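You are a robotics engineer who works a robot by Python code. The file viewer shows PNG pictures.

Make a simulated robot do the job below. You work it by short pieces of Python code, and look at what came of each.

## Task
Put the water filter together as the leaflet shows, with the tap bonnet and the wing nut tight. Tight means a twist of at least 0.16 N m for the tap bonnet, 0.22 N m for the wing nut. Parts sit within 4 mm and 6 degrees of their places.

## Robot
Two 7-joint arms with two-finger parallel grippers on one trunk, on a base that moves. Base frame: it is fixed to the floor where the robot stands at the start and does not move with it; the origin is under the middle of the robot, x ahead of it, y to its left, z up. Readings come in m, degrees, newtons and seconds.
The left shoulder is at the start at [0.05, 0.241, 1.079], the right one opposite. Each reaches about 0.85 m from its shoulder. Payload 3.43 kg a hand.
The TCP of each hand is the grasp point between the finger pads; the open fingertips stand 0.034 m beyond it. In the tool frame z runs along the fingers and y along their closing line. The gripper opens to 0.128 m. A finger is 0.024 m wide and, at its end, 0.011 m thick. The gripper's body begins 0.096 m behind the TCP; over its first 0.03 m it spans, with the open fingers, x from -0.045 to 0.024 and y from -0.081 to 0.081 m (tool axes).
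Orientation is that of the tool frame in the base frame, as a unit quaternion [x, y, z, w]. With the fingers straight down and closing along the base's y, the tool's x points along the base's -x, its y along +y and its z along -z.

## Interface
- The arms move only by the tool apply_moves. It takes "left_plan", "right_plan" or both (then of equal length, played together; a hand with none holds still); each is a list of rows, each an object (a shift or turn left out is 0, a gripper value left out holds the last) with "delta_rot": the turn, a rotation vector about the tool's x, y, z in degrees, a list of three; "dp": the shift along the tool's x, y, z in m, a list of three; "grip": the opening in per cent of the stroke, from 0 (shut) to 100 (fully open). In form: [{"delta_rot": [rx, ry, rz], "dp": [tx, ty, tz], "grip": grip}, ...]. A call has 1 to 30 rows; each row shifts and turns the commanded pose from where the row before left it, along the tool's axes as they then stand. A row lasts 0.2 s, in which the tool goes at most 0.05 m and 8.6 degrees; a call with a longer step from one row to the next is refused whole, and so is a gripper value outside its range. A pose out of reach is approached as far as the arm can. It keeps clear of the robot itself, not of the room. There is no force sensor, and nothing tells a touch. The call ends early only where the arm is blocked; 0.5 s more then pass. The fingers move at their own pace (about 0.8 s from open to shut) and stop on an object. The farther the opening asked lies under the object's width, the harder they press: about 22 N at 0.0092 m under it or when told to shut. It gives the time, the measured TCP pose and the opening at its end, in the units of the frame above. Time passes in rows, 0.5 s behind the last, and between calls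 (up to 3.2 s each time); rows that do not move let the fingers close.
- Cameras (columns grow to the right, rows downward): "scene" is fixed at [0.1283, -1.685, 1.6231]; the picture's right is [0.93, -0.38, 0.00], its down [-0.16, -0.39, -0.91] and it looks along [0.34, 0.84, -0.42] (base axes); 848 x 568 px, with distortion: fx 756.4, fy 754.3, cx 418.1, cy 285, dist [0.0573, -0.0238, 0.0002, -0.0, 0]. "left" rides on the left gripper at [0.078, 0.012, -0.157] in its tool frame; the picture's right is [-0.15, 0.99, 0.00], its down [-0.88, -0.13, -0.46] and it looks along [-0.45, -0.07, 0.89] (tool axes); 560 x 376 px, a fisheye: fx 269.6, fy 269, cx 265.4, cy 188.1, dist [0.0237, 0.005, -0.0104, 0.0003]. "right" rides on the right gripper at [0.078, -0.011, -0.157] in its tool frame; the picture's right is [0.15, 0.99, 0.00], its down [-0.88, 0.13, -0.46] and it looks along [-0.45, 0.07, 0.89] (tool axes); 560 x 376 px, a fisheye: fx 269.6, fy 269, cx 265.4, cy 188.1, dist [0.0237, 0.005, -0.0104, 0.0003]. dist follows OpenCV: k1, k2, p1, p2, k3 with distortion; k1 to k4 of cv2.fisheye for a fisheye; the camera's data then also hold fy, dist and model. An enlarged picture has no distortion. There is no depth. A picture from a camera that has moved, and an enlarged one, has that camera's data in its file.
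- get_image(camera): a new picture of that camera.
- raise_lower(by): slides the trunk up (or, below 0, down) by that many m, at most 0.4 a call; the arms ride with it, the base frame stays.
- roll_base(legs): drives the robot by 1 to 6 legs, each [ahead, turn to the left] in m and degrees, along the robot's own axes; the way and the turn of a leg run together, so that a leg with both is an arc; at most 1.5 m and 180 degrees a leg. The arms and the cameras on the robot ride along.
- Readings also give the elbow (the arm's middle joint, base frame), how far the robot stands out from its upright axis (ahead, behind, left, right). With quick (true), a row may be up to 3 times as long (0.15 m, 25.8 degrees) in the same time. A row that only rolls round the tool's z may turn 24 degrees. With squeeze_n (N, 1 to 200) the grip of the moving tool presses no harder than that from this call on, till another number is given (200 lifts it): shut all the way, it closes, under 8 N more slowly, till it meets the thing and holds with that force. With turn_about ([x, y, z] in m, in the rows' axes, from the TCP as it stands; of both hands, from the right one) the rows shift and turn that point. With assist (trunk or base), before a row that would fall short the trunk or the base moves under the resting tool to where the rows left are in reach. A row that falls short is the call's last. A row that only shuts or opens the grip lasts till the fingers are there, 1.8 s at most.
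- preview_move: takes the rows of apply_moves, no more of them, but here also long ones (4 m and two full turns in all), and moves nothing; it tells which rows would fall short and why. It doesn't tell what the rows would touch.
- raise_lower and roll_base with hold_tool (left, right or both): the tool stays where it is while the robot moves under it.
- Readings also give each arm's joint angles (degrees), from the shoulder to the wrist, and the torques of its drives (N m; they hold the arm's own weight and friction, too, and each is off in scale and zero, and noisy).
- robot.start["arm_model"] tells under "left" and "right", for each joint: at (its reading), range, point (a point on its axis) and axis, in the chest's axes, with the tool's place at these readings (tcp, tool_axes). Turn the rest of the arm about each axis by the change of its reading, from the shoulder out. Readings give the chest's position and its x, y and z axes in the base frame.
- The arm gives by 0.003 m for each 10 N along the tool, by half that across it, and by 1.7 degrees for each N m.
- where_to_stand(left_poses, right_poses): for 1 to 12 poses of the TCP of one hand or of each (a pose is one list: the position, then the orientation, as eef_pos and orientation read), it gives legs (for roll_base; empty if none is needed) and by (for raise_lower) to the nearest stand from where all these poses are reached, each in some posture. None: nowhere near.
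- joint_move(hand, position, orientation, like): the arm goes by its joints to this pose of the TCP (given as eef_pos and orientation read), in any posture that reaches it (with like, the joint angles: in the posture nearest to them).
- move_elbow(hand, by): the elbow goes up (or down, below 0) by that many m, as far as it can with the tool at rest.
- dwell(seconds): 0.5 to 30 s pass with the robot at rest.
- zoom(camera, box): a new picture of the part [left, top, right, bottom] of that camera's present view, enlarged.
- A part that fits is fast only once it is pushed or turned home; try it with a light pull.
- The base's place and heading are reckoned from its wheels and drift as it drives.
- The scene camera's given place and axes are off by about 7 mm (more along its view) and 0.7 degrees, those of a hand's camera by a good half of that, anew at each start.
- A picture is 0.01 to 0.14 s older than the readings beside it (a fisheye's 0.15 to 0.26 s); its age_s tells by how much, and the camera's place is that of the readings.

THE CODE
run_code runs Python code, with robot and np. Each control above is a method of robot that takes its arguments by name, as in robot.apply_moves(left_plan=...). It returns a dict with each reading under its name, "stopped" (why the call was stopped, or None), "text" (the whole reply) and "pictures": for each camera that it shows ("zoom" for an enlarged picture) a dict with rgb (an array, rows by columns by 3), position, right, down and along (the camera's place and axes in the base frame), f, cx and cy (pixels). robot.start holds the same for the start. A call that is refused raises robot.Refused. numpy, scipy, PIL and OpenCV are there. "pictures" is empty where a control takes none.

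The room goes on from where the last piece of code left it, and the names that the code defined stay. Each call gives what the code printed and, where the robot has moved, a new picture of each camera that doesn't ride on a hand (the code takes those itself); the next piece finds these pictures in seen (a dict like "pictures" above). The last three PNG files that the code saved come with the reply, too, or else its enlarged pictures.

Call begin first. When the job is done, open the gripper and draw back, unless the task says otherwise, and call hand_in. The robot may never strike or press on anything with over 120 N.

Request:
begin()

```text
The code runs in /workdir/runs/start0.
time: 0.0
left_eef_pos: [0.4161, 0.144, 1.093]
left_orientation: [-0.001, 1.0, -0.001, 0.0]
left_width: 0.128
left_joint angles: [114.3, 31.5, -76.1, 91.6, -66.5, 114.7, -112.0]
left_joint torques: [10.8, -0.7, 4.78, -2.61, -0.09, -0.19, -0.03]
left_elbow: [0.2978, 0.389, 1.1981]
right_eef_pos: [0.3929, -0.1972, 1.1755]
right_orientation: [0.0, 1.0, 0.0, -0.001]
right_width: 0.1283
right_joint angles: [137.9, 35.8, -95.7, 83.9, -51.7, 115.2, -125.0]
right_joint torques: [9.42, -2.06, 3.92, -2.88, 0.02, 0.0, -0.07]
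right_elbow: [0.2263, -0.4054, 1.2743]
trunk travel left (down, up): [-0.25, 0.151]
robot x, y, heading: [-0.0001, 0.0034, -0.0]
stands out: [0.461, 0.28, 0.454, 0.472]
chest position: [-0.0001, -0.0002, 1.0785]
chest axes: [[1.0, 0.0, 0.0], [0.0, 1.0, 0.0], [0.0, 0.0, 1.0]]
at 0 s; pictures: scene
```

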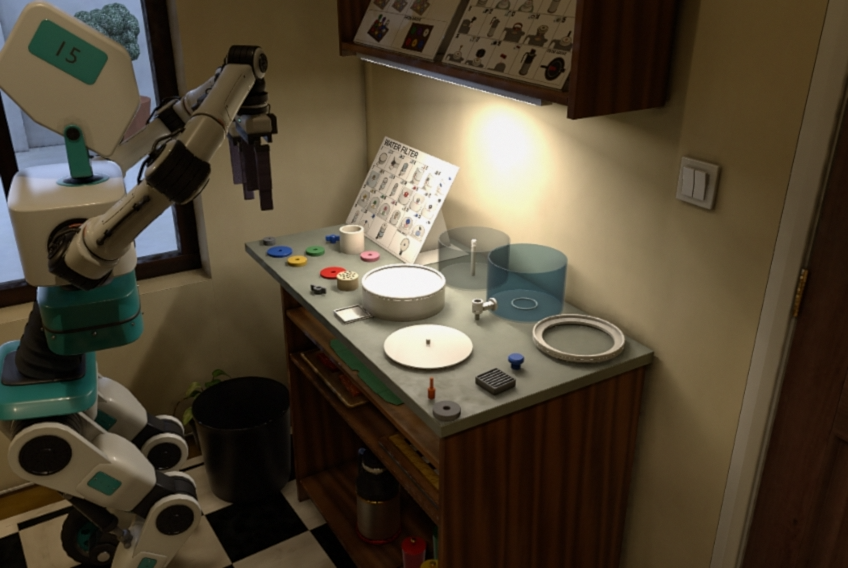

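```python
from PIL import Image
import cv2, json
def save(p, name, scale=1):
    im = Image.fromarray(np.asarray(p['rgb']).astype(np.uint8))
    if scale!=1: im = im.resize((int(im.width*scale), int(im.height*scale)), Image.LANCZOS)
    im.save(name)
print(robot.start.keys())
print(robot.start['arm_model'])
z = robot.zoom(camera='scene', box=[335,125,475,270])
print(z['text'])
save(z['pictures']['zoom'],'z1.png')
l = robot.get_image(camera='left'); r = robot.get_image(camera='right')
save(l['pictures']['left'],'l.png',1.5); save(r['pictures']['right'],'r.png',1.5)
print({k:v for k,v in l['pictures']['left'].items() if k!='rgb'})
print({k:v for k,v in z['pictures']['zoom'].items() if k!='rgb'}, z['pictures']['zoom']['rgb'].shape)
```

```text
dict_keys(['stopped', 'text', 'time', 'left_eef_pos', 'left_orientation', 'left_width', 'left_joint angles', 'left_joint torques', 'left_elbow', 'right_eef_pos', 'right_orientation', 'right_width', 'right_joint angles', 'right_joint torques', 'right_elbow', 'trunk travel left (down, up)', 'robot x, y, heading', 'stands out', 'chest position', 'chest axes', 'pictures', 'arm_model'])
{'left': {'at': [114.28, 31.48, -76.08, 91.62, -66.49, 114.67, -111.98], 'range': [[-66.0, 170.0], [-23.0, 147.0], [-147.0, 147.0], [2.0, 144.0], [-164.0, 164.0], [-115.0, 115.0], [-172.0, 172.0]], 'point': [[0.05, 0.1767, 0.0], [0.05, 0.2411, 0.0], [0.1223, 0.2897, 0.0326], [0.2983, 0.3865, 0.1173], [0.3467, 0.3156, 0.1646], [0.4163, 0.1437, 0.2498], [0.4163, 0.1437, 0.1948]], 'axis': [[0.0, -1.0, 0.0], [-0.4113, 0.0, 0.9115], [-0.7774, -0.5222, -0.3507], [0.5137, -0.2051, -0.8331], [-0.3409, 0.8423, -0.4176], [0.9269, 0.3753, 0.0002], [-0.0003, 0.0, 1.0]], 'slides': [False, False, False, False, False, False, False], 'tcp': [0.4163, 0.1437, 0.0138], 'tool_axes':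 [[-1.0, -0.0011, -0.0003], [-0.0011, 1.0, 0.0], [0.0003, 0.0, -1.0]]}, 'right': {'at': [137.92, 35.77, -95.73, 83.91, -51.73, 115.16, -124.97], 'range': [[-66.0, 170.0], [-23.0, 147.0], [-147.0, 147.0], [2.0, 144.0], [-164.0, 164.0], [-115.0, 115.0], [-172.0, 172.0]], 'point': [[0.05, -0.1768, 0.0], [0.05, -0.2412, 0.0], [0.1006, -0.2955, 0.056], [0.2278, -0.4062, 0.194], [0.2875, -0.3484, 0.2461], [0.3934, -0.1973, 0.3331], [0.3934, -0.1972, 0.2781]], 'axis': [[0.0, -1.0, 0.0], [0.7422, 0.0, -0.6702], [0.5438, -0.5845, 0.6022], [-0.6994, 0.081, 0.7101], [0.5189, 0.7408, 0.4265], [-0.8191, 0.5737, 0.0], [0.0008, 0.0012, -1.0]], 'slides': [False, False, False, False, False, False, False], 'tcp': [0.3935, -0.197, 0.0971], 'tool_axes': [[-1.0, 0.0007, -0.0008], [0.0007, 1.0, 0.0012], [0.0008, 0.0012, -1.0]]}}
3.94 times; it has an f, cx and cy of its own
{'position': array([0.3387, 0.1556, 1.2494]), 'right': array([ 1.461e-01,  9.893e-01, -3.000e-04]), 'down': array([ 0.8807, -0.1299,  0.4553]), 'along': array([ 0.4504, -0.0668, -0.8903]), 'f': 269.6, 'cx': 265.4, 'cy': 188.1, 'fy': 269.0, 'dist': array([ 0.0237,  0.005 , -0.0104,  0.0003]), 'model': 'fisheye', 'age_s': 0.155}
{'position': array([ 0.1283, -1.685 ,  1.6231]), 'right': array([ 0.9268, -0.3756,  0.    ]), 'down': array([-0.156 , -0.385 , -0.9096]), 'along': array([ 0.3417,  0.843 , -0.4154]), 'f': 2982.4, 'cx': 475.6, 'cy': 630.9, 'age_s': 0.088} (572, 848, 3)
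at 0 s; pictures: z1.png, l.png, r.png
```

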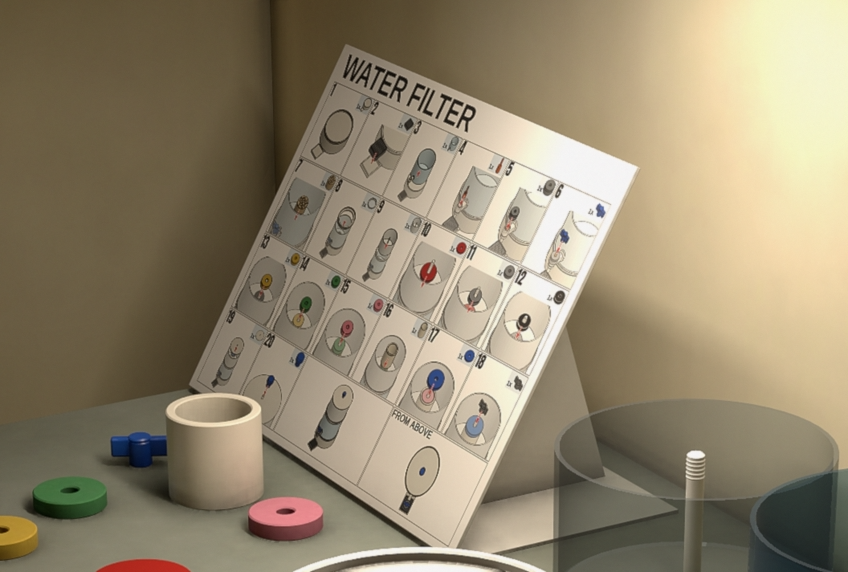

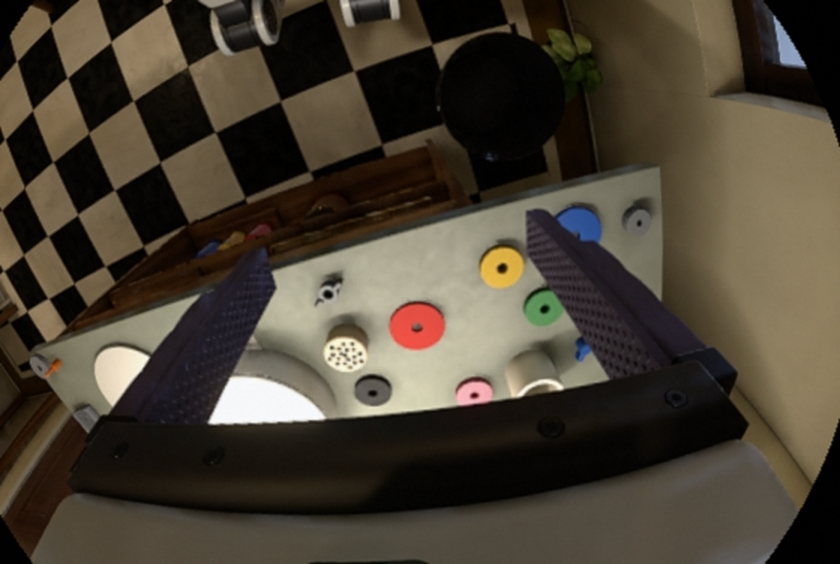

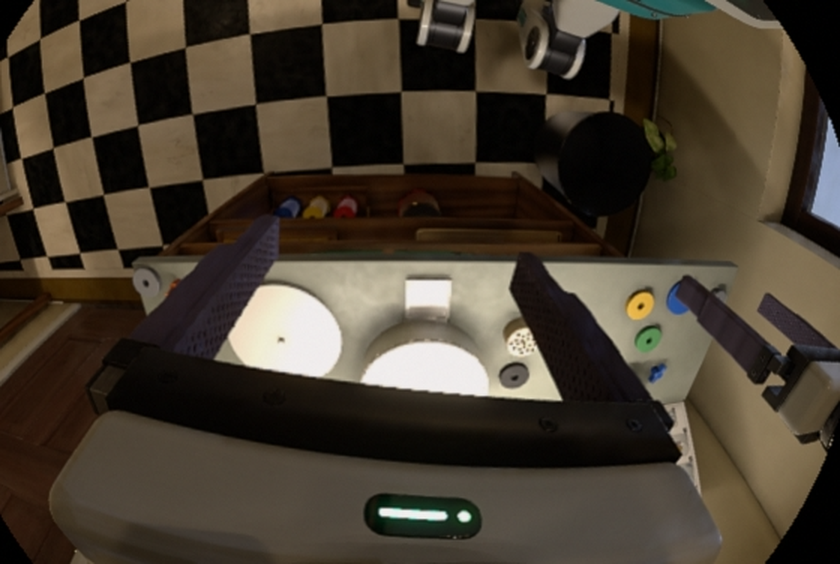

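```python
def zoom(cam, box, name=None, scale=1):
    z = robot.zoom(camera=cam, box=[int(b) for b in box])['pictures']['zoom']
    if name: save(z,name,scale)
    return z
zoom('scene',[360,135,465,205],'z1.png',1.5)
zoom('scene',[350,165,455,235],'z2.png',1.5)
zoom('scene',[340,195,445,265],'z3.png',1.5)
```

```text
at 0 s; pictures: z1.png, z2.png, z3.png
```

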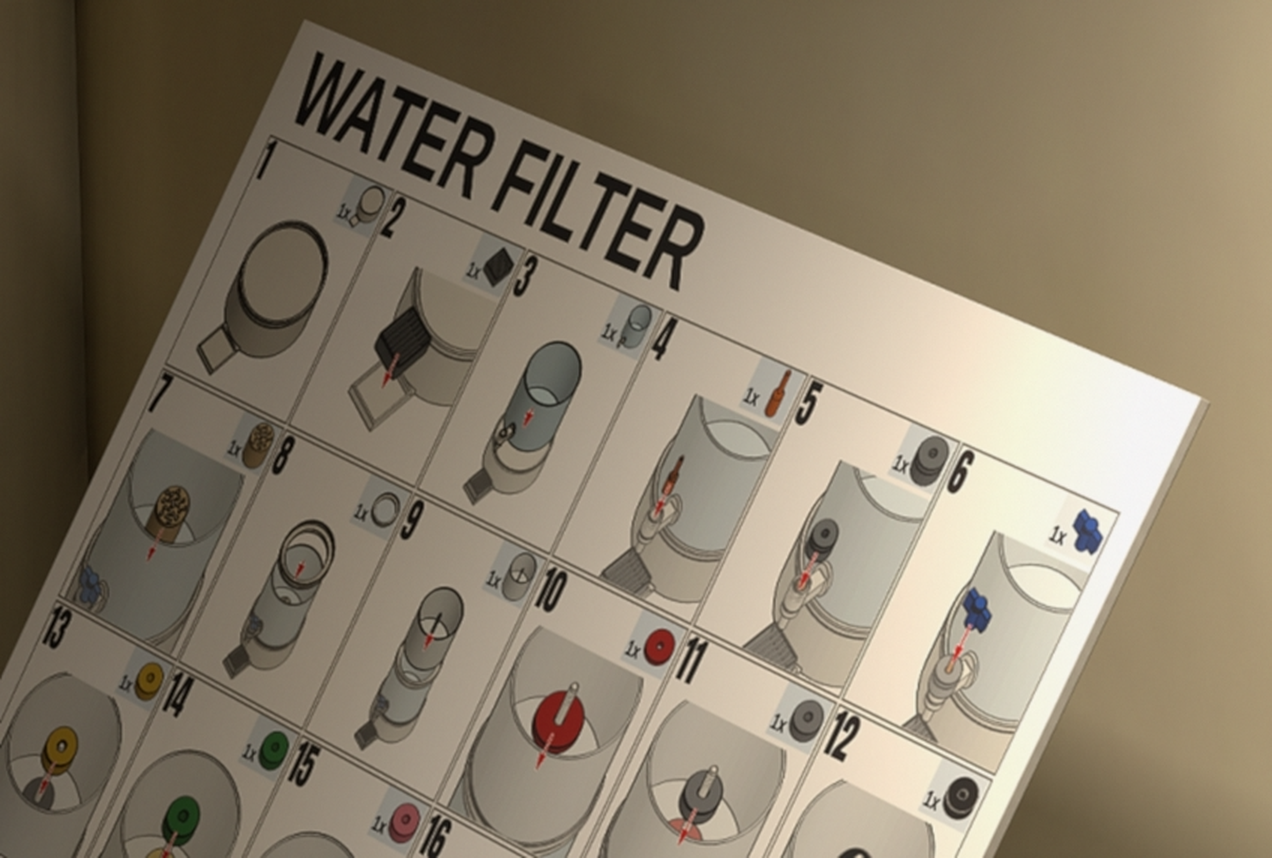

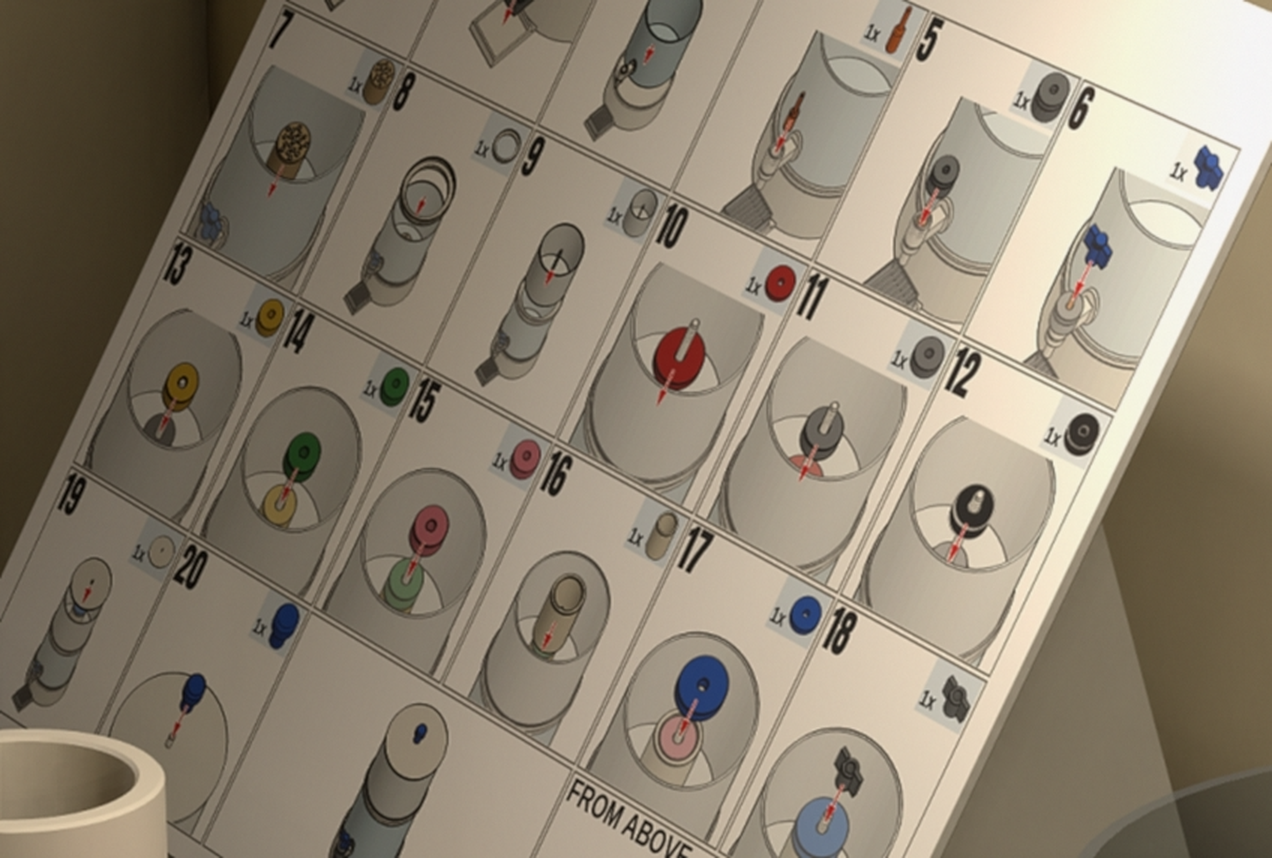

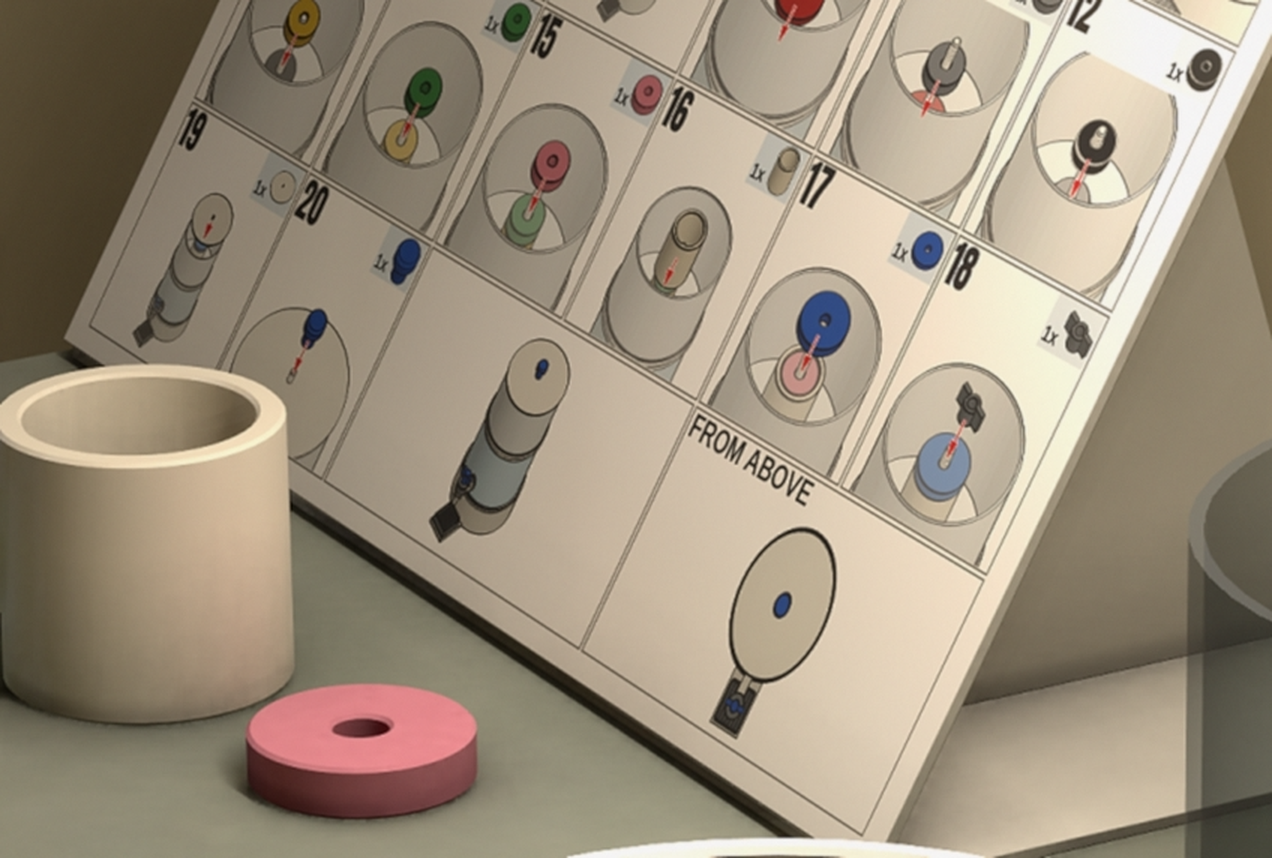

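```python
zoom('scene',[245,210,405,320],'z1.png',1.5)
zoom('scene',[400,215,600,345],'z2.png',1.5)
zoom('scene',[370,300,640,440],'z3.png',1.5)
```

```text
at 0 s; pictures: z1.png, z2.png, z3.png
```

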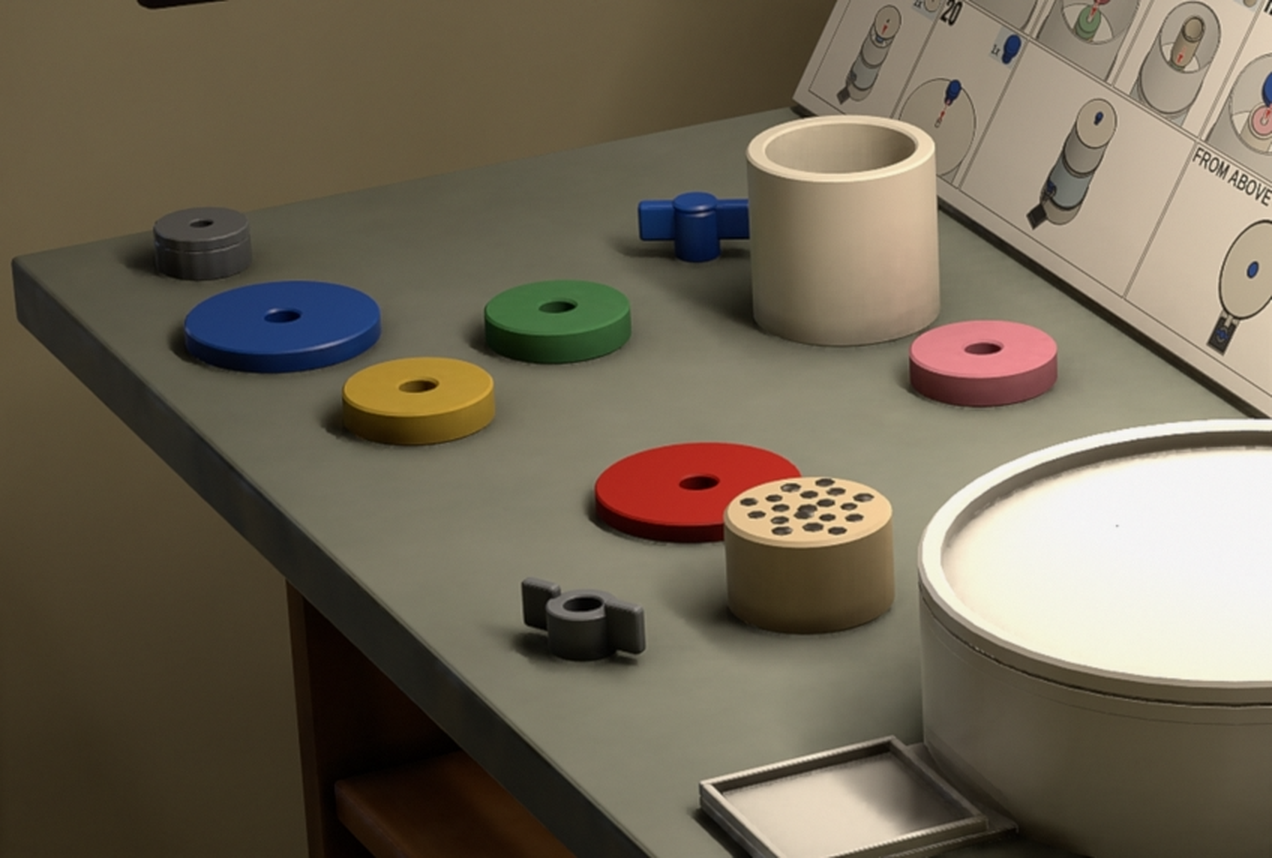

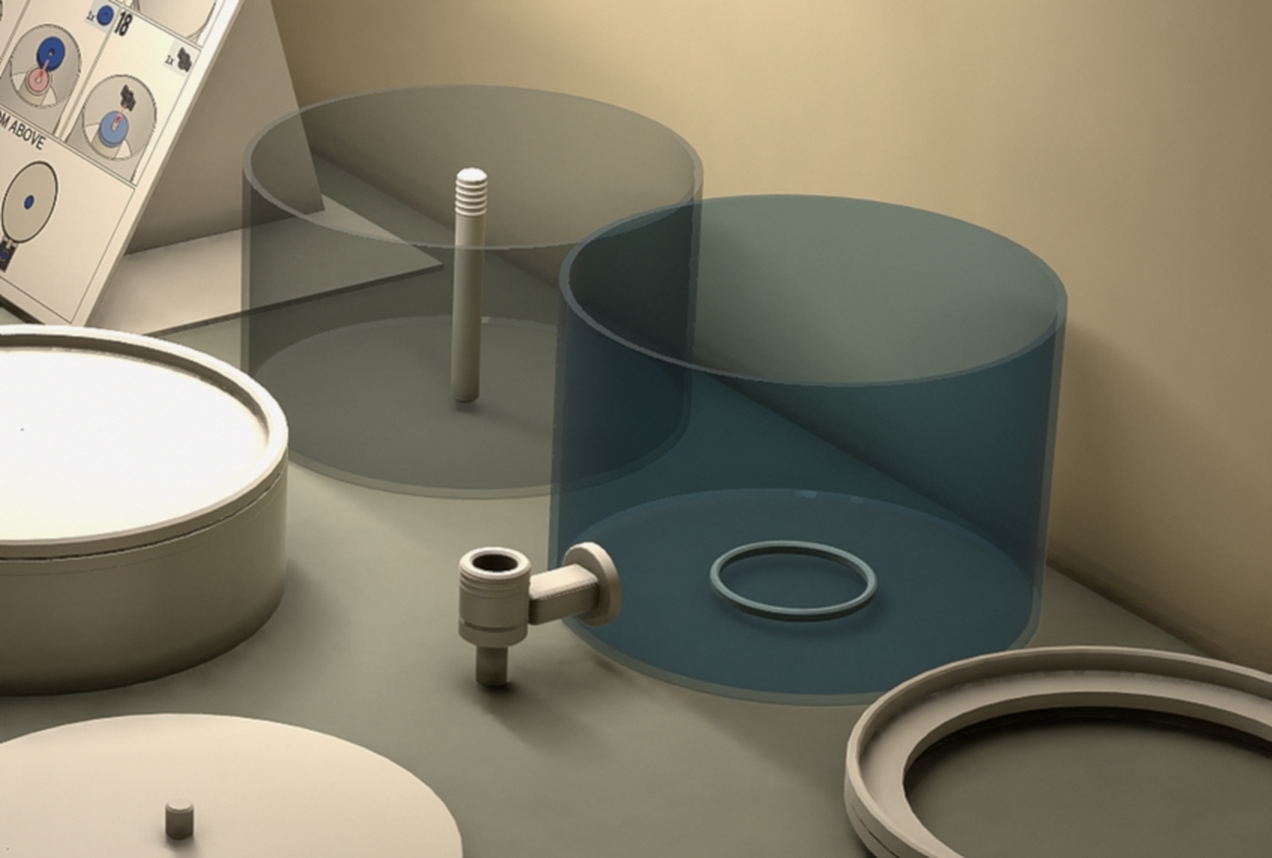

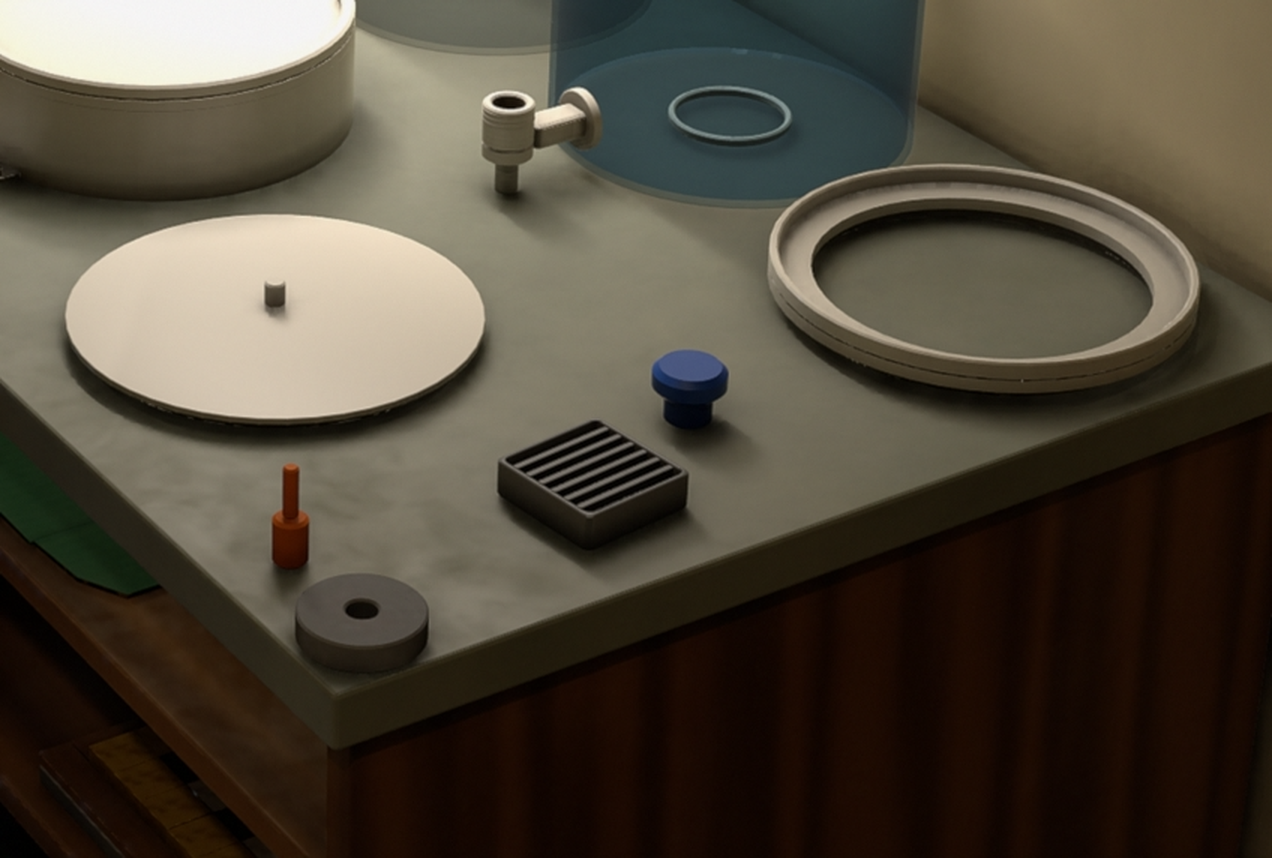

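```python
from scipy.spatial.transform import Rotation as Rot
from scipy.optimize import least_squares
np.set_printoptions(precision=4, suppress=True, linewidth=160)
def ray(p, u, v):
    fx=p['f']; fy=p.get('fy',fx)
    x=(u-p['cx'])/fx; y=(v-p['cy'])/fy
    if 'dist' in p:
        K=np.array([[fx,0,p['cx']],[0,fy,p['cy']],[0,0,1.]])
        if p.get('model')=='fisheye':
            td=np.hypot(x,y); th=td; k=p['dist']
            for _ in range(20):
                th=td/(1+k[0]*th**2+k[1]*th**4+k[2]*th**6+k[3]*th**8)
            s=np.sin(th)/max(td,1e-9)
            d=np.array([x*s,y*s,np.cos(th)])
        else:
            q=cv2.undistortPoints(np.array([[[u,v]]],float),K,np.array(p['dist'],float))[0,0]
            d=np.array([q[0],q[1],1.])
    else: d=np.array([x,y,1.])
    d=d[0]*np.array(p['right'])+d[1]*np.array(p['down'])+d[2]*np.array(p['along'])
    return np.array(p['position']), d/np.linalg.norm(d)
def proj(p,X):
    X=np.atleast_2d(X)-np.array(p['position'])
    c=X@np.array([p['right'],p['down'],p['along']]).T
    fx=p['f']; fy=p.get('fy',fx)
    if p.get('model')=='fisheye':
        r=np.hypot(c[:,0],c[:,1]); th=np.arctan2(r,c[:,2]); k=p['dist']
        td=th*(1+k[0]*th**2+k[1]*th**4+k[2]*th**6+k[3]*th**8)
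        x=c[:,0]*td/np.maximum(r,1e-12); y=c[:,1]*td/np.maximum(r,1e-12)
    else:
        x=c[:,0]/c[:,2]; y=c[:,1]/c[:,2]
        if 'dist' in p:
            k=p['dist']; r2=x*x+y*y; s=1+k[0]*r2+k[1]*r2**2+k[4]*r2**3
            x,y=x*s+2*k[2]*x*y+k[3]*(r2+2*x*x), y*s+k[2]*(r2+2*y*y)+2*k[3]*x*y
    return np.stack([fx*x+p['cx'],fy*y+p['cy']],1)
def onz(p,u,v,z):
    o,d=ray(p,u,v); return o+d*(z-o[2])/d[2]
def tri(obs):
    A=np.zeros((3,3)); b=np.zeros(3); rs=[ray(*o) for o in obs]
    for o,d in rs:
        M=np.eye(3)-np.outer(d,d); A+=M; b+=M@o
    X=np.linalg.solve(A,b)
    return X,[round(float(np.linalg.norm(np.cross(X-o,d))),4) for o,d in rs]
S=robot.start['pictures']['scene']; L0=l['pictures']['left']; R0=r['pictures']['right']
print(l.keys(), l['text'])
print({k:v for k,v in S.items() if k!='rgb'})
print('yellow',tri([(S,297,258.5),(L0,502/1.5,268/1.5),(R0,641/1.5,306/1.5)]))
print('red',tri([(S,333,271),(L0,417/1.5,327/1.5)]))
print('green',tri([(S,315.3,249),(R0,649/1.5,339/1.5)]))
print('grey',tri([(S,447,408),(R0,145/1.5,281/1.5)]))
print('lidpin',tri([(S,428.5,340),(R0,281/1.5,340/1.5)]))
zoom('scene',[330,0,700,250],'z1.png')
```

```text
dict_keys(['stopped', 'text', 'taken', 'pictures']) taken
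{'position': array([ 0.1283, -1.685 ,  1.6231]), 'right': array([ 0.9268, -0.3756,  0.    ]), 'down': array([-0.156 , -0.385 , -0.9096]), 'along': array([ 0.3417,  0.843 , -0.4154]), 'f': 756.4, 'cx': 418.1, 'cy': 285.0, 'fy': 754.3, 'dist': array([ 0.0573, -0.0238,  0.0002, -0.    ,  0.    ]), 'model': 'radial', 'age_s': 0.088}
yellow (array([0.5556, 0.2476, 0.8151]), [0.0075, 0.003, 0.0068])
red (array([0.623 , 0.1374, 0.8117]), [0.0045, 0.0045])
green (array([0.6155, 0.2885, 0.8208]), [0.0048, 0.0048])
grey (array([ 0.636 , -0.5804,  0.8109]), [0.0007, 0.0007])
lidpin (array([ 0.7004, -0.3368,  0.8218]), [0.0012, 0.0012])
at 0 s; pictures: z1.png
```

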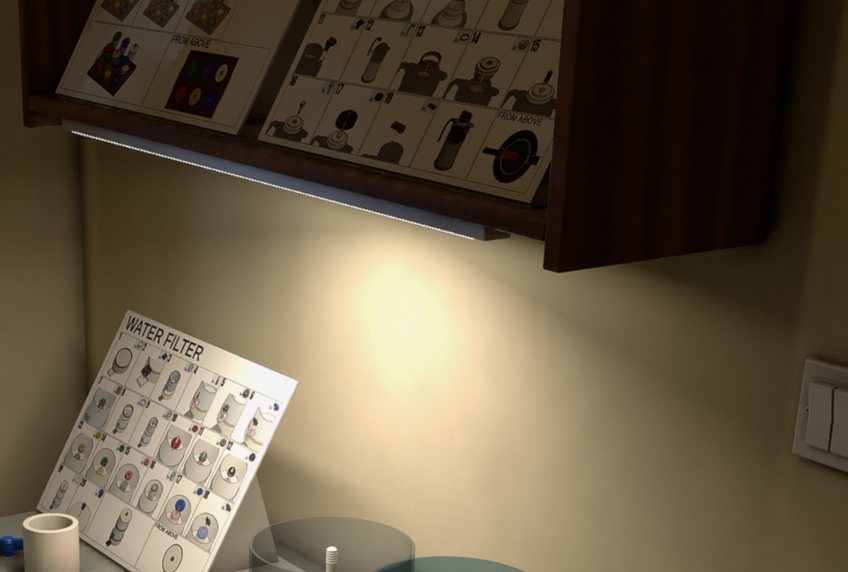

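```python
Z=0.80
for n,(u,v) in dict(FL=(246,243),FR=(441,427),BR=(654,352),BL=(346,224)).items(): print(n,onz(S,u,v,Z))
for n,(u,v,h) in dict(bonnet=(268,239,.02),blue=(279,250,.01),yellow=(297,258.5,.012),green=(315,249,.012),red=(333,271,.008),pink=(370,254.5,.012),sleeve=(351.5,229,.07),handle=(333,237,.025),wing=(318.5,287.5,.015),stone=(348,275,.035),base=(404,279,.06),tray=(353,313,.008),lid=(428.5,345,.01),spindle=(431.5,398,0),grey=(447,407,.012),grille=(496,378,.015),knob=(516,357,.025),ring=(578.5,335,.02),tank=(524.5,303,.005),upper=(473,275,.003),tap=(477.5,301,.04)).items():
    print(n,onz(S,u,v,Z+h))
# wall plane from the back edge; cabinet
bl=onz(S,346,224,Z); br=onz(S,654,352,Z); fl=onz(S,246,243,Z); fr=onz(S,441,427,Z)
e=(fr-fl)/np.linalg.norm(fr-fl); n=np.array([-e[1],e[0],0]); print(e,n,np.degrees(np.arctan2(n[1],n[0])),(br-fr)@n,(bl-fl)@n)
def onplane(p,u,v,P,N):
    o,d=ray(p,u,v); return o+d*((P-o)@N)/(d@N)
cb=onplane(S,665,105,br,n); print('cab back bottom',cb)
print('cab front bottom',onz(S,569,118,cb[2]), onz(S,340,55,cb[2]))
print('lamp',onz(S,361,57,cb[2]),onz(S,538,104,cb[2]))
```

```text
FL [0.4444 0.457  0.8   ]
FR [ 0.6062 -0.6189  0.8   ]
BR [ 1.15   -0.5351  0.8   ]
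BL [0.7688 0.5055 0.8   ]
bonnet [0.5024 0.4134 0.82  ]
blue [0.5178 0.3403 0.81  ]
yellow [0.5492 0.2536 0.812 ]
green [0.6144 0.3044 0.812 ]
red [0.62   0.1401 0.808 ]
pink [0.7476 0.2054 0.812 ]
sleeve [0.7165 0.2731 0.87  ]
handle [0.6806 0.3455 0.825 ]
wing [0.5518 0.0361 0.815 ]
stone [0.6322 0.0401 0.835 ]
base [ 0.7372 -0.0901  0.86  ]
tray [ 0.5932 -0.1224  0.808 ]
lid [ 0.6985 -0.3392  0.81  ]
spindle [ 0.6279 -0.5227  0.8   ]
grey [ 0.6359 -0.5793  0.812 ]
grille [ 0.7685 -0.5251  0.815 ]
knob [ 0.8382 -0.4805  0.825 ]
ring [ 1.019  -0.4384  0.82  ]
tank [ 1.0047 -0.2231  0.805 ]
upper [ 0.964 -0.016  0.803]
tap [ 0.869  -0.2341  0.84  ]
[ 0.1487 -0.9889  0.    ] [0.9889 0.1487 0.    ] 8.553116928360259 0.5502131432341306 0.3279817538254752
cab back bottom [ 1.1406 -0.4728  1.3245]
cab front bottom [ 0.9063 -0.4998  1.3245] [0.757  0.451  1.3245]
lamp [0.7998 0.3924 1.3245] [ 0.92   -0.365   1.3245]
at 0 s; pictures: none, as the robot has not moved
```

```python
zoom('scene',[0,330,360,568],'z1.png',1.3)
zr=zoom('right',[230,0,450,150],'z2.png',1.2)
zl=zoom('left',[110,0,420,200],'z3.png',1.2)
print(tri([(L0,262/1.5,25/1.5),(R0,465/1.5,35/1.5)]))
print(tri([(L0,397/1.5,10/1.5),(R0,575/1.5,60/1.5)]))
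for u,v in [(270,175),(515,175)]: print(onz(R0,u/1.5,v/1.5,0))
print('bin', tri([(S,242,402),(L0,502/1.5,93/1.5),(R0,605/1.5,163/1.5)]))
```

```text
(array([ 0.1627, -0.0845,  0.4408]), [0.0074, 0.0074])
(array([0.1663, 0.178 , 0.4099]), [0.0082, 0.0082])
[ 0.6447 -0.5984  0.    ]
[0.5245 0.2289 0.    ]
bin (array([0.3775, 0.3891, 0.2971]), [0.0045, 0.0071, 0.0115])
at 0 s; pictures: z1.png, z2.png, z3.png
```

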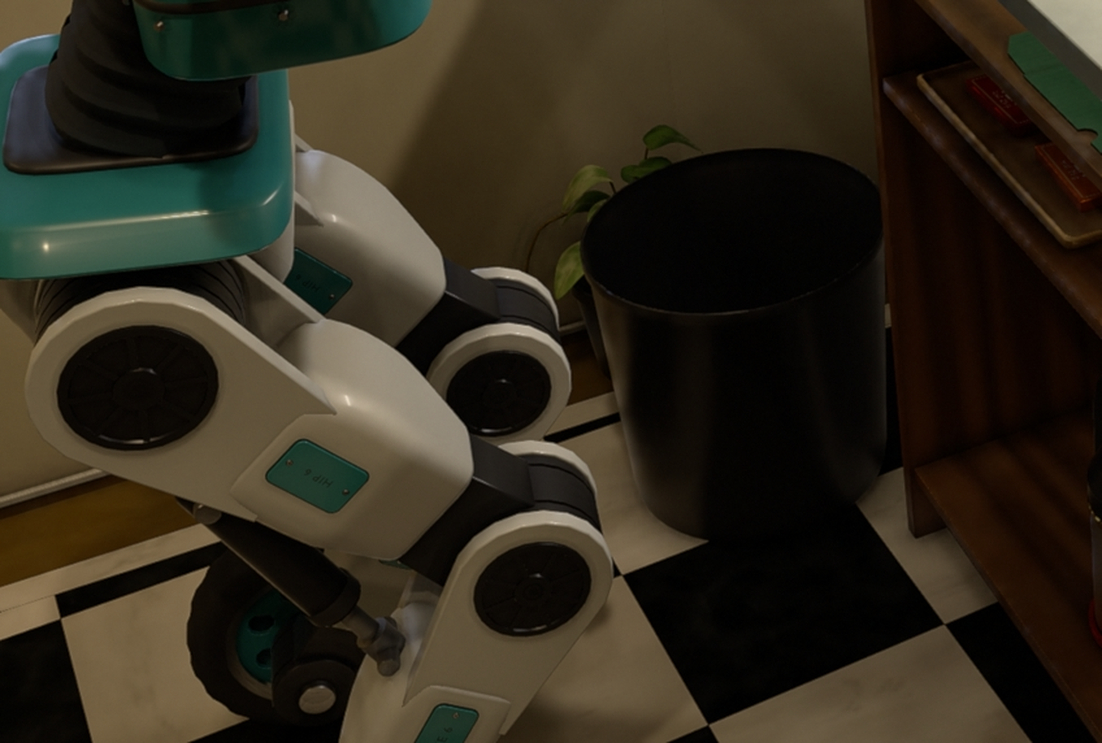

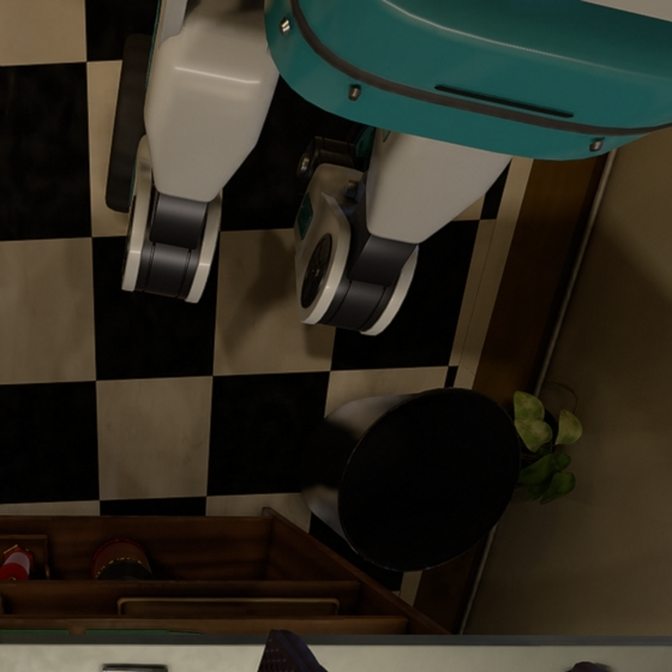

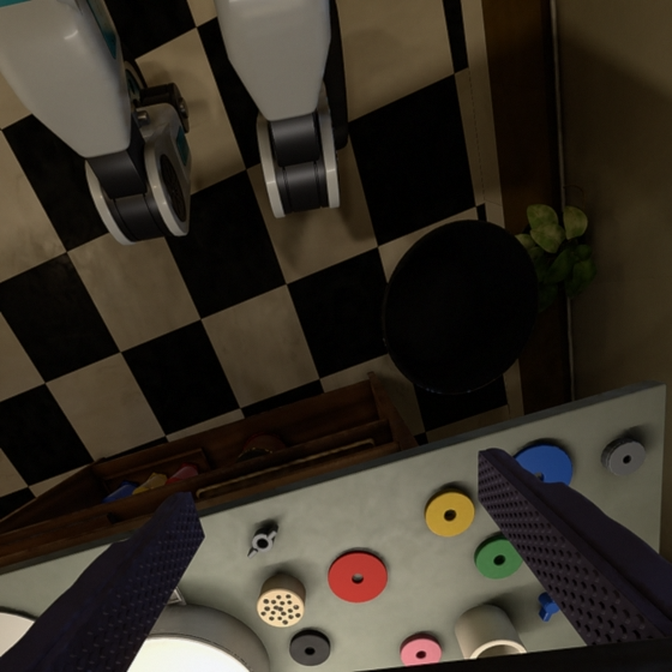

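```python
from scipy.spatial.transform import Slerp
ST=dict(robot.start)
def upd(r):
    for k,v in r.items():
        if k not in('pictures',): ST[k]=v
    if r.get('stopped'): print('STOPPED:',r['stopped'])
    return r
def pose(h): return np.array(ST[h+'_eef_pos'],float), Rot.from_quat(ST[h+'_orientation'])
def Rdown(yaw=0,tilt=0,roll=0):
    # yaw about base z (0: camera toward -x, closing along y); tilt>0: fingers lean forward (about closing axis)
    return Rot.from_euler('z',yaw,degrees=True)*Rot.from_euler('x',roll,degrees=True)*Rot.from_euler('y',-tilt,degrees=True)*Rot.from_quat([0,1,0,0])
def mkrows(p0,R0_,way,step=0.04,rstep=8.0):
    rows=[]; p=np.array(p0,float); R=R0_
    for (p1,R1) in way:
        p1=np.array(p1,float); rv=(R.inv()*R1).as_rotvec(degrees=True)
        n=max(1,int(np.ceil(np.linalg.norm(p1-p)/step-1e-9)),int(np.ceil(np.linalg.norm(rv)/rstep-1e-9)))
        d=(p1-p)/n
        for i in range(n):
            rows.append({'dp':[float(x) for x in R.inv().apply(d)],'delta_rot':[float(x) for x in rv/n]})
            R=R*Rot.from_rotvec(rv/n,degrees=True); p=p+d
    return rows
def status(h):
    p,R=pose(h); z=R.apply([0,0,1]); x=R.apply([1,0,0])
    print(h,'p',p,'z',z.round(3),'yaw %.2f'%np.degrees(np.arctan2(-R.apply([0,1,0])[0],R.apply([0,1,0])[1])),'w',ST[h+'_width'],'q',ST[h+'_joint angles'],'elb',ST[h+'_elbow'],'chest z',ST['chest position'][2])
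def run(h,rows,**kw):
    r=None
    for i in range(0,len(rows),30):
        r=upd(robot.apply_moves(**{h+'_plan':rows[i:i+30]},**kw))
        if r.get('stopped'): break
    return r
def move(h,p=None,R=None,grip=None,step=0.04,rstep=8.0,via=(),quiet=False,**kw):
    p0,R0_=pose(h)
    if p is None: p=p0
    if R is None: R=R0_
    rows=mkrows(p0,R0_,list(via)+[(p,R)],step,rstep)
    if grip is not None: rows[0]['grip']=float(grip)
    r=run(h,rows,**kw)
    p1,R1=pose(h)
    if not quiet: print('  err mm',((p1-p)*1000).round(1),'rot',(R1*R.inv()).as_rotvec(degrees=True).round(2)); status(h)
    return r
def prev(h,p,R,via=()):
    p0,R0_=pose(h); rows=mkrows(p0,R0_,list(via)+[(p,R)],0.5,60)
    r=robot.preview_move(**{h+'_plan':rows}); return r['text']
print(prev('right',[0.36,-0.2,1.06],Rdown()))
print(prev('left',[0.36,0.17,1.06],Rdown()))
r=move('right',[0.36,-0.2,1.06],Rdown()); print(r['text']); print(r.keys(), r['pictures'].keys())
r=move('left',[0.36,0.17,1.06],Rdown())
```

```text
every row is in reach
every row is in reach
  err mm [ 2.3 -0.1 -0.5] rot [ 0.    0.   -0.11]
right p [ 0.3623 -0.2001  1.0595] z [ 0.  0. -1.] yaw -0.11 w 0.1283 q [138.0, 46.5, -106.2, 110.5, -53.2, 97.4, -118.3] elb [0.2032, -0.4546, 1.2438] chest z 1.0789
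time: 1.3
left_eef_pos: [0.4161, 0.1442, 1.0929]
left_orientation: [-0.001, 1.0, -0.001, 0.0]
left_width: 0.128
left_joint angles: [114.2, 31.5, -76.1, 91.7, -66.5, 114.6, -112.0]
left_joint torques: [10.77, -0.98, 4.77, -2.69, -0.11, -0.17, -0.01]
left_elbow: [0.298, 0.3892, 1.1952]
right_eef_pos: [0.3623, -0.2001, 1.0595]
right_orientation: [0.001, 1.0, 0.0, 0.0]
right_width: 0.1283
right_joint angles: [138.0, 46.5, -106.2, 110.5, -53.2, 97.4, -118.3]
right_joint torques: [8.09, -2.57, 4.45, -3.64, 0.1, 0.09, -0.14]
right_elbow: [0.2032, -0.4546, 1.2438]
right joints allow a turn about the tool's z of: [310.0, -60.0]
trunk travel left (down, up): [-0.25, 0.151]
robot x, y, heading: [-0.0001, 0.0034, -0.0]
stands out: [0.461, 0.28, 0.454, 0.519]
chest position: [-0.0001, -0.0001, 1.0789]
chest axes: [[1.0, 0.0, 0.0], [0.0, 1.0, -0.0001], [0.0, 0.0001, 1.0]]
dict_keys(['stopped', 'text', 'time', 'left_eef_pos', 'left_orientation', 'left_width', 'left_joint angles', 'left_joint torques', 'left_elbow', 'right_eef_pos', 'right_orientation', 'right_width', 'right_joint angles', 'right_joint torques', 'right_elbow', "right joints allow a turn about the tool's z of", 'trunk travel left (down, up)', 'robot x, y, heading', 'stands out', 'chest position', 'chest axes', 'pictures']) dict_keys([])
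  err mm [ 1.   0.  -2.4] rot [ 0.   -0.23  0.11]
left p [0.361  0.17   1.0576] z [ 0.004  0.    -1.   ] yaw 0.11 w 0.128 q [121.4, 42.8, -86.0, 109.7, -59.1, 105.0, -108.0] elb [0.2559, 0.4356, 1.2072] chest z 1.0813
at 2 s; pictures: scene
```

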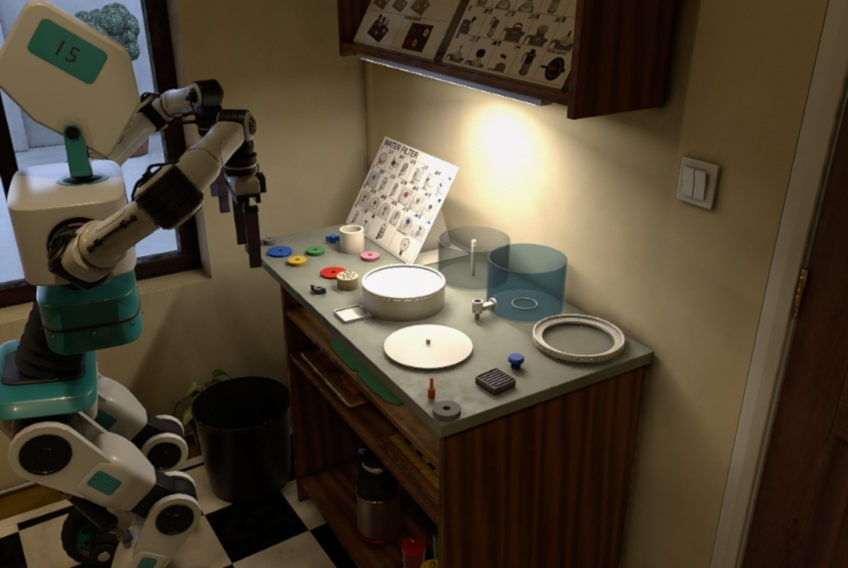

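```python
print('wall foot',onz(zl,490,200,0) if False else onz(zl,490/1.2,200/1.2,0), onz(zl,480/1.2,20/1.2,0))
r=upd(robot.roll_base(legs=[[0,-29],[0.325,0],[0,37.5]])); print(r['text'])
l=robot.get_image(camera='left')['pictures']['left']; r=robot.get_image(camera='right')['pictures']['right']
save(l,'l.png',1.5); save(r,'r.png',1.5)
```

```text
wall foot [0.1622 0.5452 0.    ] [-0.1401  0.5207  0.    ]
STOPPED: stopped in leg 2: the robot was blocked (the scanner: something stands in the base's way); the commanded pose is now the measured one
time: 10.2
left_eef_pos: [0.6728, -0.1709, 1.0595]
left_orientation: [0.248, 0.969, -0.001, 0.0]
left_width: 0.128
left_joint angles: [121.3, 42.7, -85.9, 109.5, -59.0, 105.2, -108.1]
left_joint torques: [9.0, -1.97, 4.57, -3.96, -0.06, -0.2, -0.02]
left_elbow: [0.707, 0.113, 1.2072]
right_eef_pos: [0.4948, -0.4954, 1.0598]
right_orientation: [0.249, 0.968, 0.0, 0.001]
right_width: 0.1283
right_joint angles: [137.9, 46.4, -106.2, 110.4, -53.2, 97.4, -118.3]
right_joint torques: [8.4, -2.63, 4.34, -3.4, 0.01, 0.0, -0.08]
right_elbow: [0.2373, -0.642, 1.2454]
trunk travel left (down, up): [-0.251, 0.15]
robot x, y, heading: [0.2714, -0.1439, -28.9]
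stands out: [0.407, 0.28, 0.497, 0.519]
chest position: [0.2737, -0.146, 1.0794]
chest axes: [[0.8769, -0.4806, 0.0], [0.4806, 0.8769, 0.0], [0.0, 0.0, 1.0]]
stopped in leg 2: the robot was blocked (the scanner: something stands in the base's way); the commanded pose is now the measured one
at 10 s; pictures: scene, l.png, r.png
```

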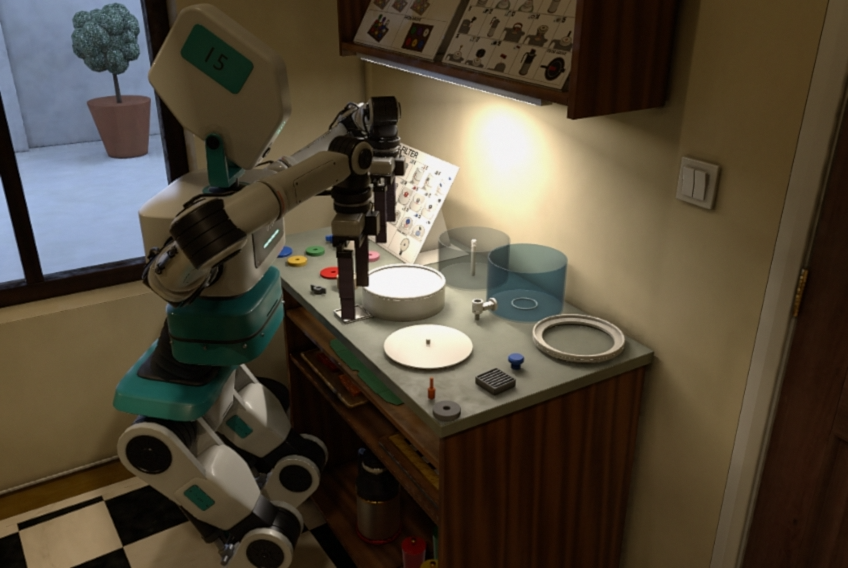

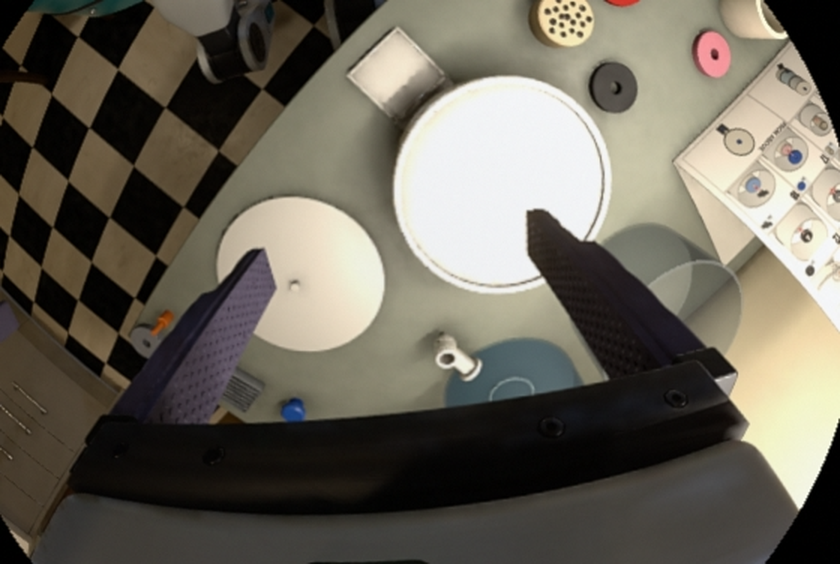

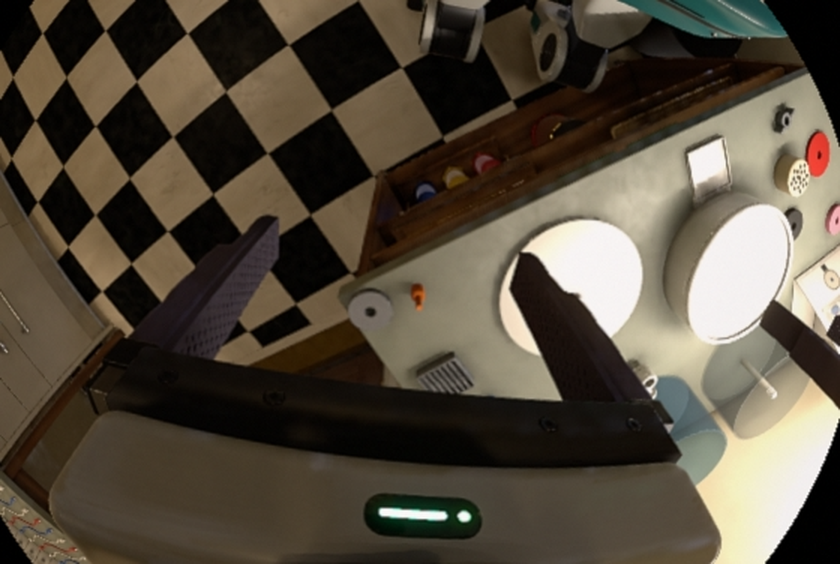

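```python
r=upd(robot.roll_base(legs=[[0,37.4]])); print(r['text'])
def cam(h): return robot.get_image(camera=h)['pictures'][h]
def saver(p,name,scale=1):
    im=Image.fromarray(np.asarray(p['rgb']).astype(np.uint8)).rotate(180)
    if scale!=1: im=im.resize((int(im.width*scale), int(im.height*scale)), Image.LANCZOS)
    im.save(name)
l=cam('left'); r=cam('right')
save(l,'l.png',1.5); save(r,'r.png',1.5)
```

```text
time: 12.4
left_eef_pos: [0.6047, 0.0746, 1.0593]
left_orientation: [-0.077, 0.997, 0.0, -0.001]
left_width: 0.128
left_joint angles: [121.2, 42.8, -85.8, 109.6, -59.0, 105.2, -108.1]
left_joint torques: [8.93, -2.6, 4.43, -4.6, -0.07, -0.07, -0.04]
left_elbow: [0.4583, 0.3266, 1.2066]
right_eef_pos: [0.6608, -0.2883, 1.0604]
right_orientation: [-0.076, 0.997, 0.001, 0.0]
right_width: 0.1283
right_joint angles: [137.8, 46.5, -106.2, 110.4, -53.3, 97.4, -118.2]
right_joint torques: [8.88, -2.31, 4.46, -2.99, 0.0, 0.03, -0.11]
right_elbow: [0.5481, -0.5636, 1.2446]
trunk travel left (down, up): [-0.251, 0.15]
robot x, y, heading: [0.2714, -0.1468, 8.9]
stands out: [0.407, 0.28, 0.497, 0.519]
chest position: [0.2737, -0.1461, 1.0794]
chest axes: [[0.9884, 0.1517, 0.0], [-0.1517, 0.9884, 0.0001], [0.0, -0.0001, 1.0]]
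at 12 s; pictures: scene, l.png, r.png
```

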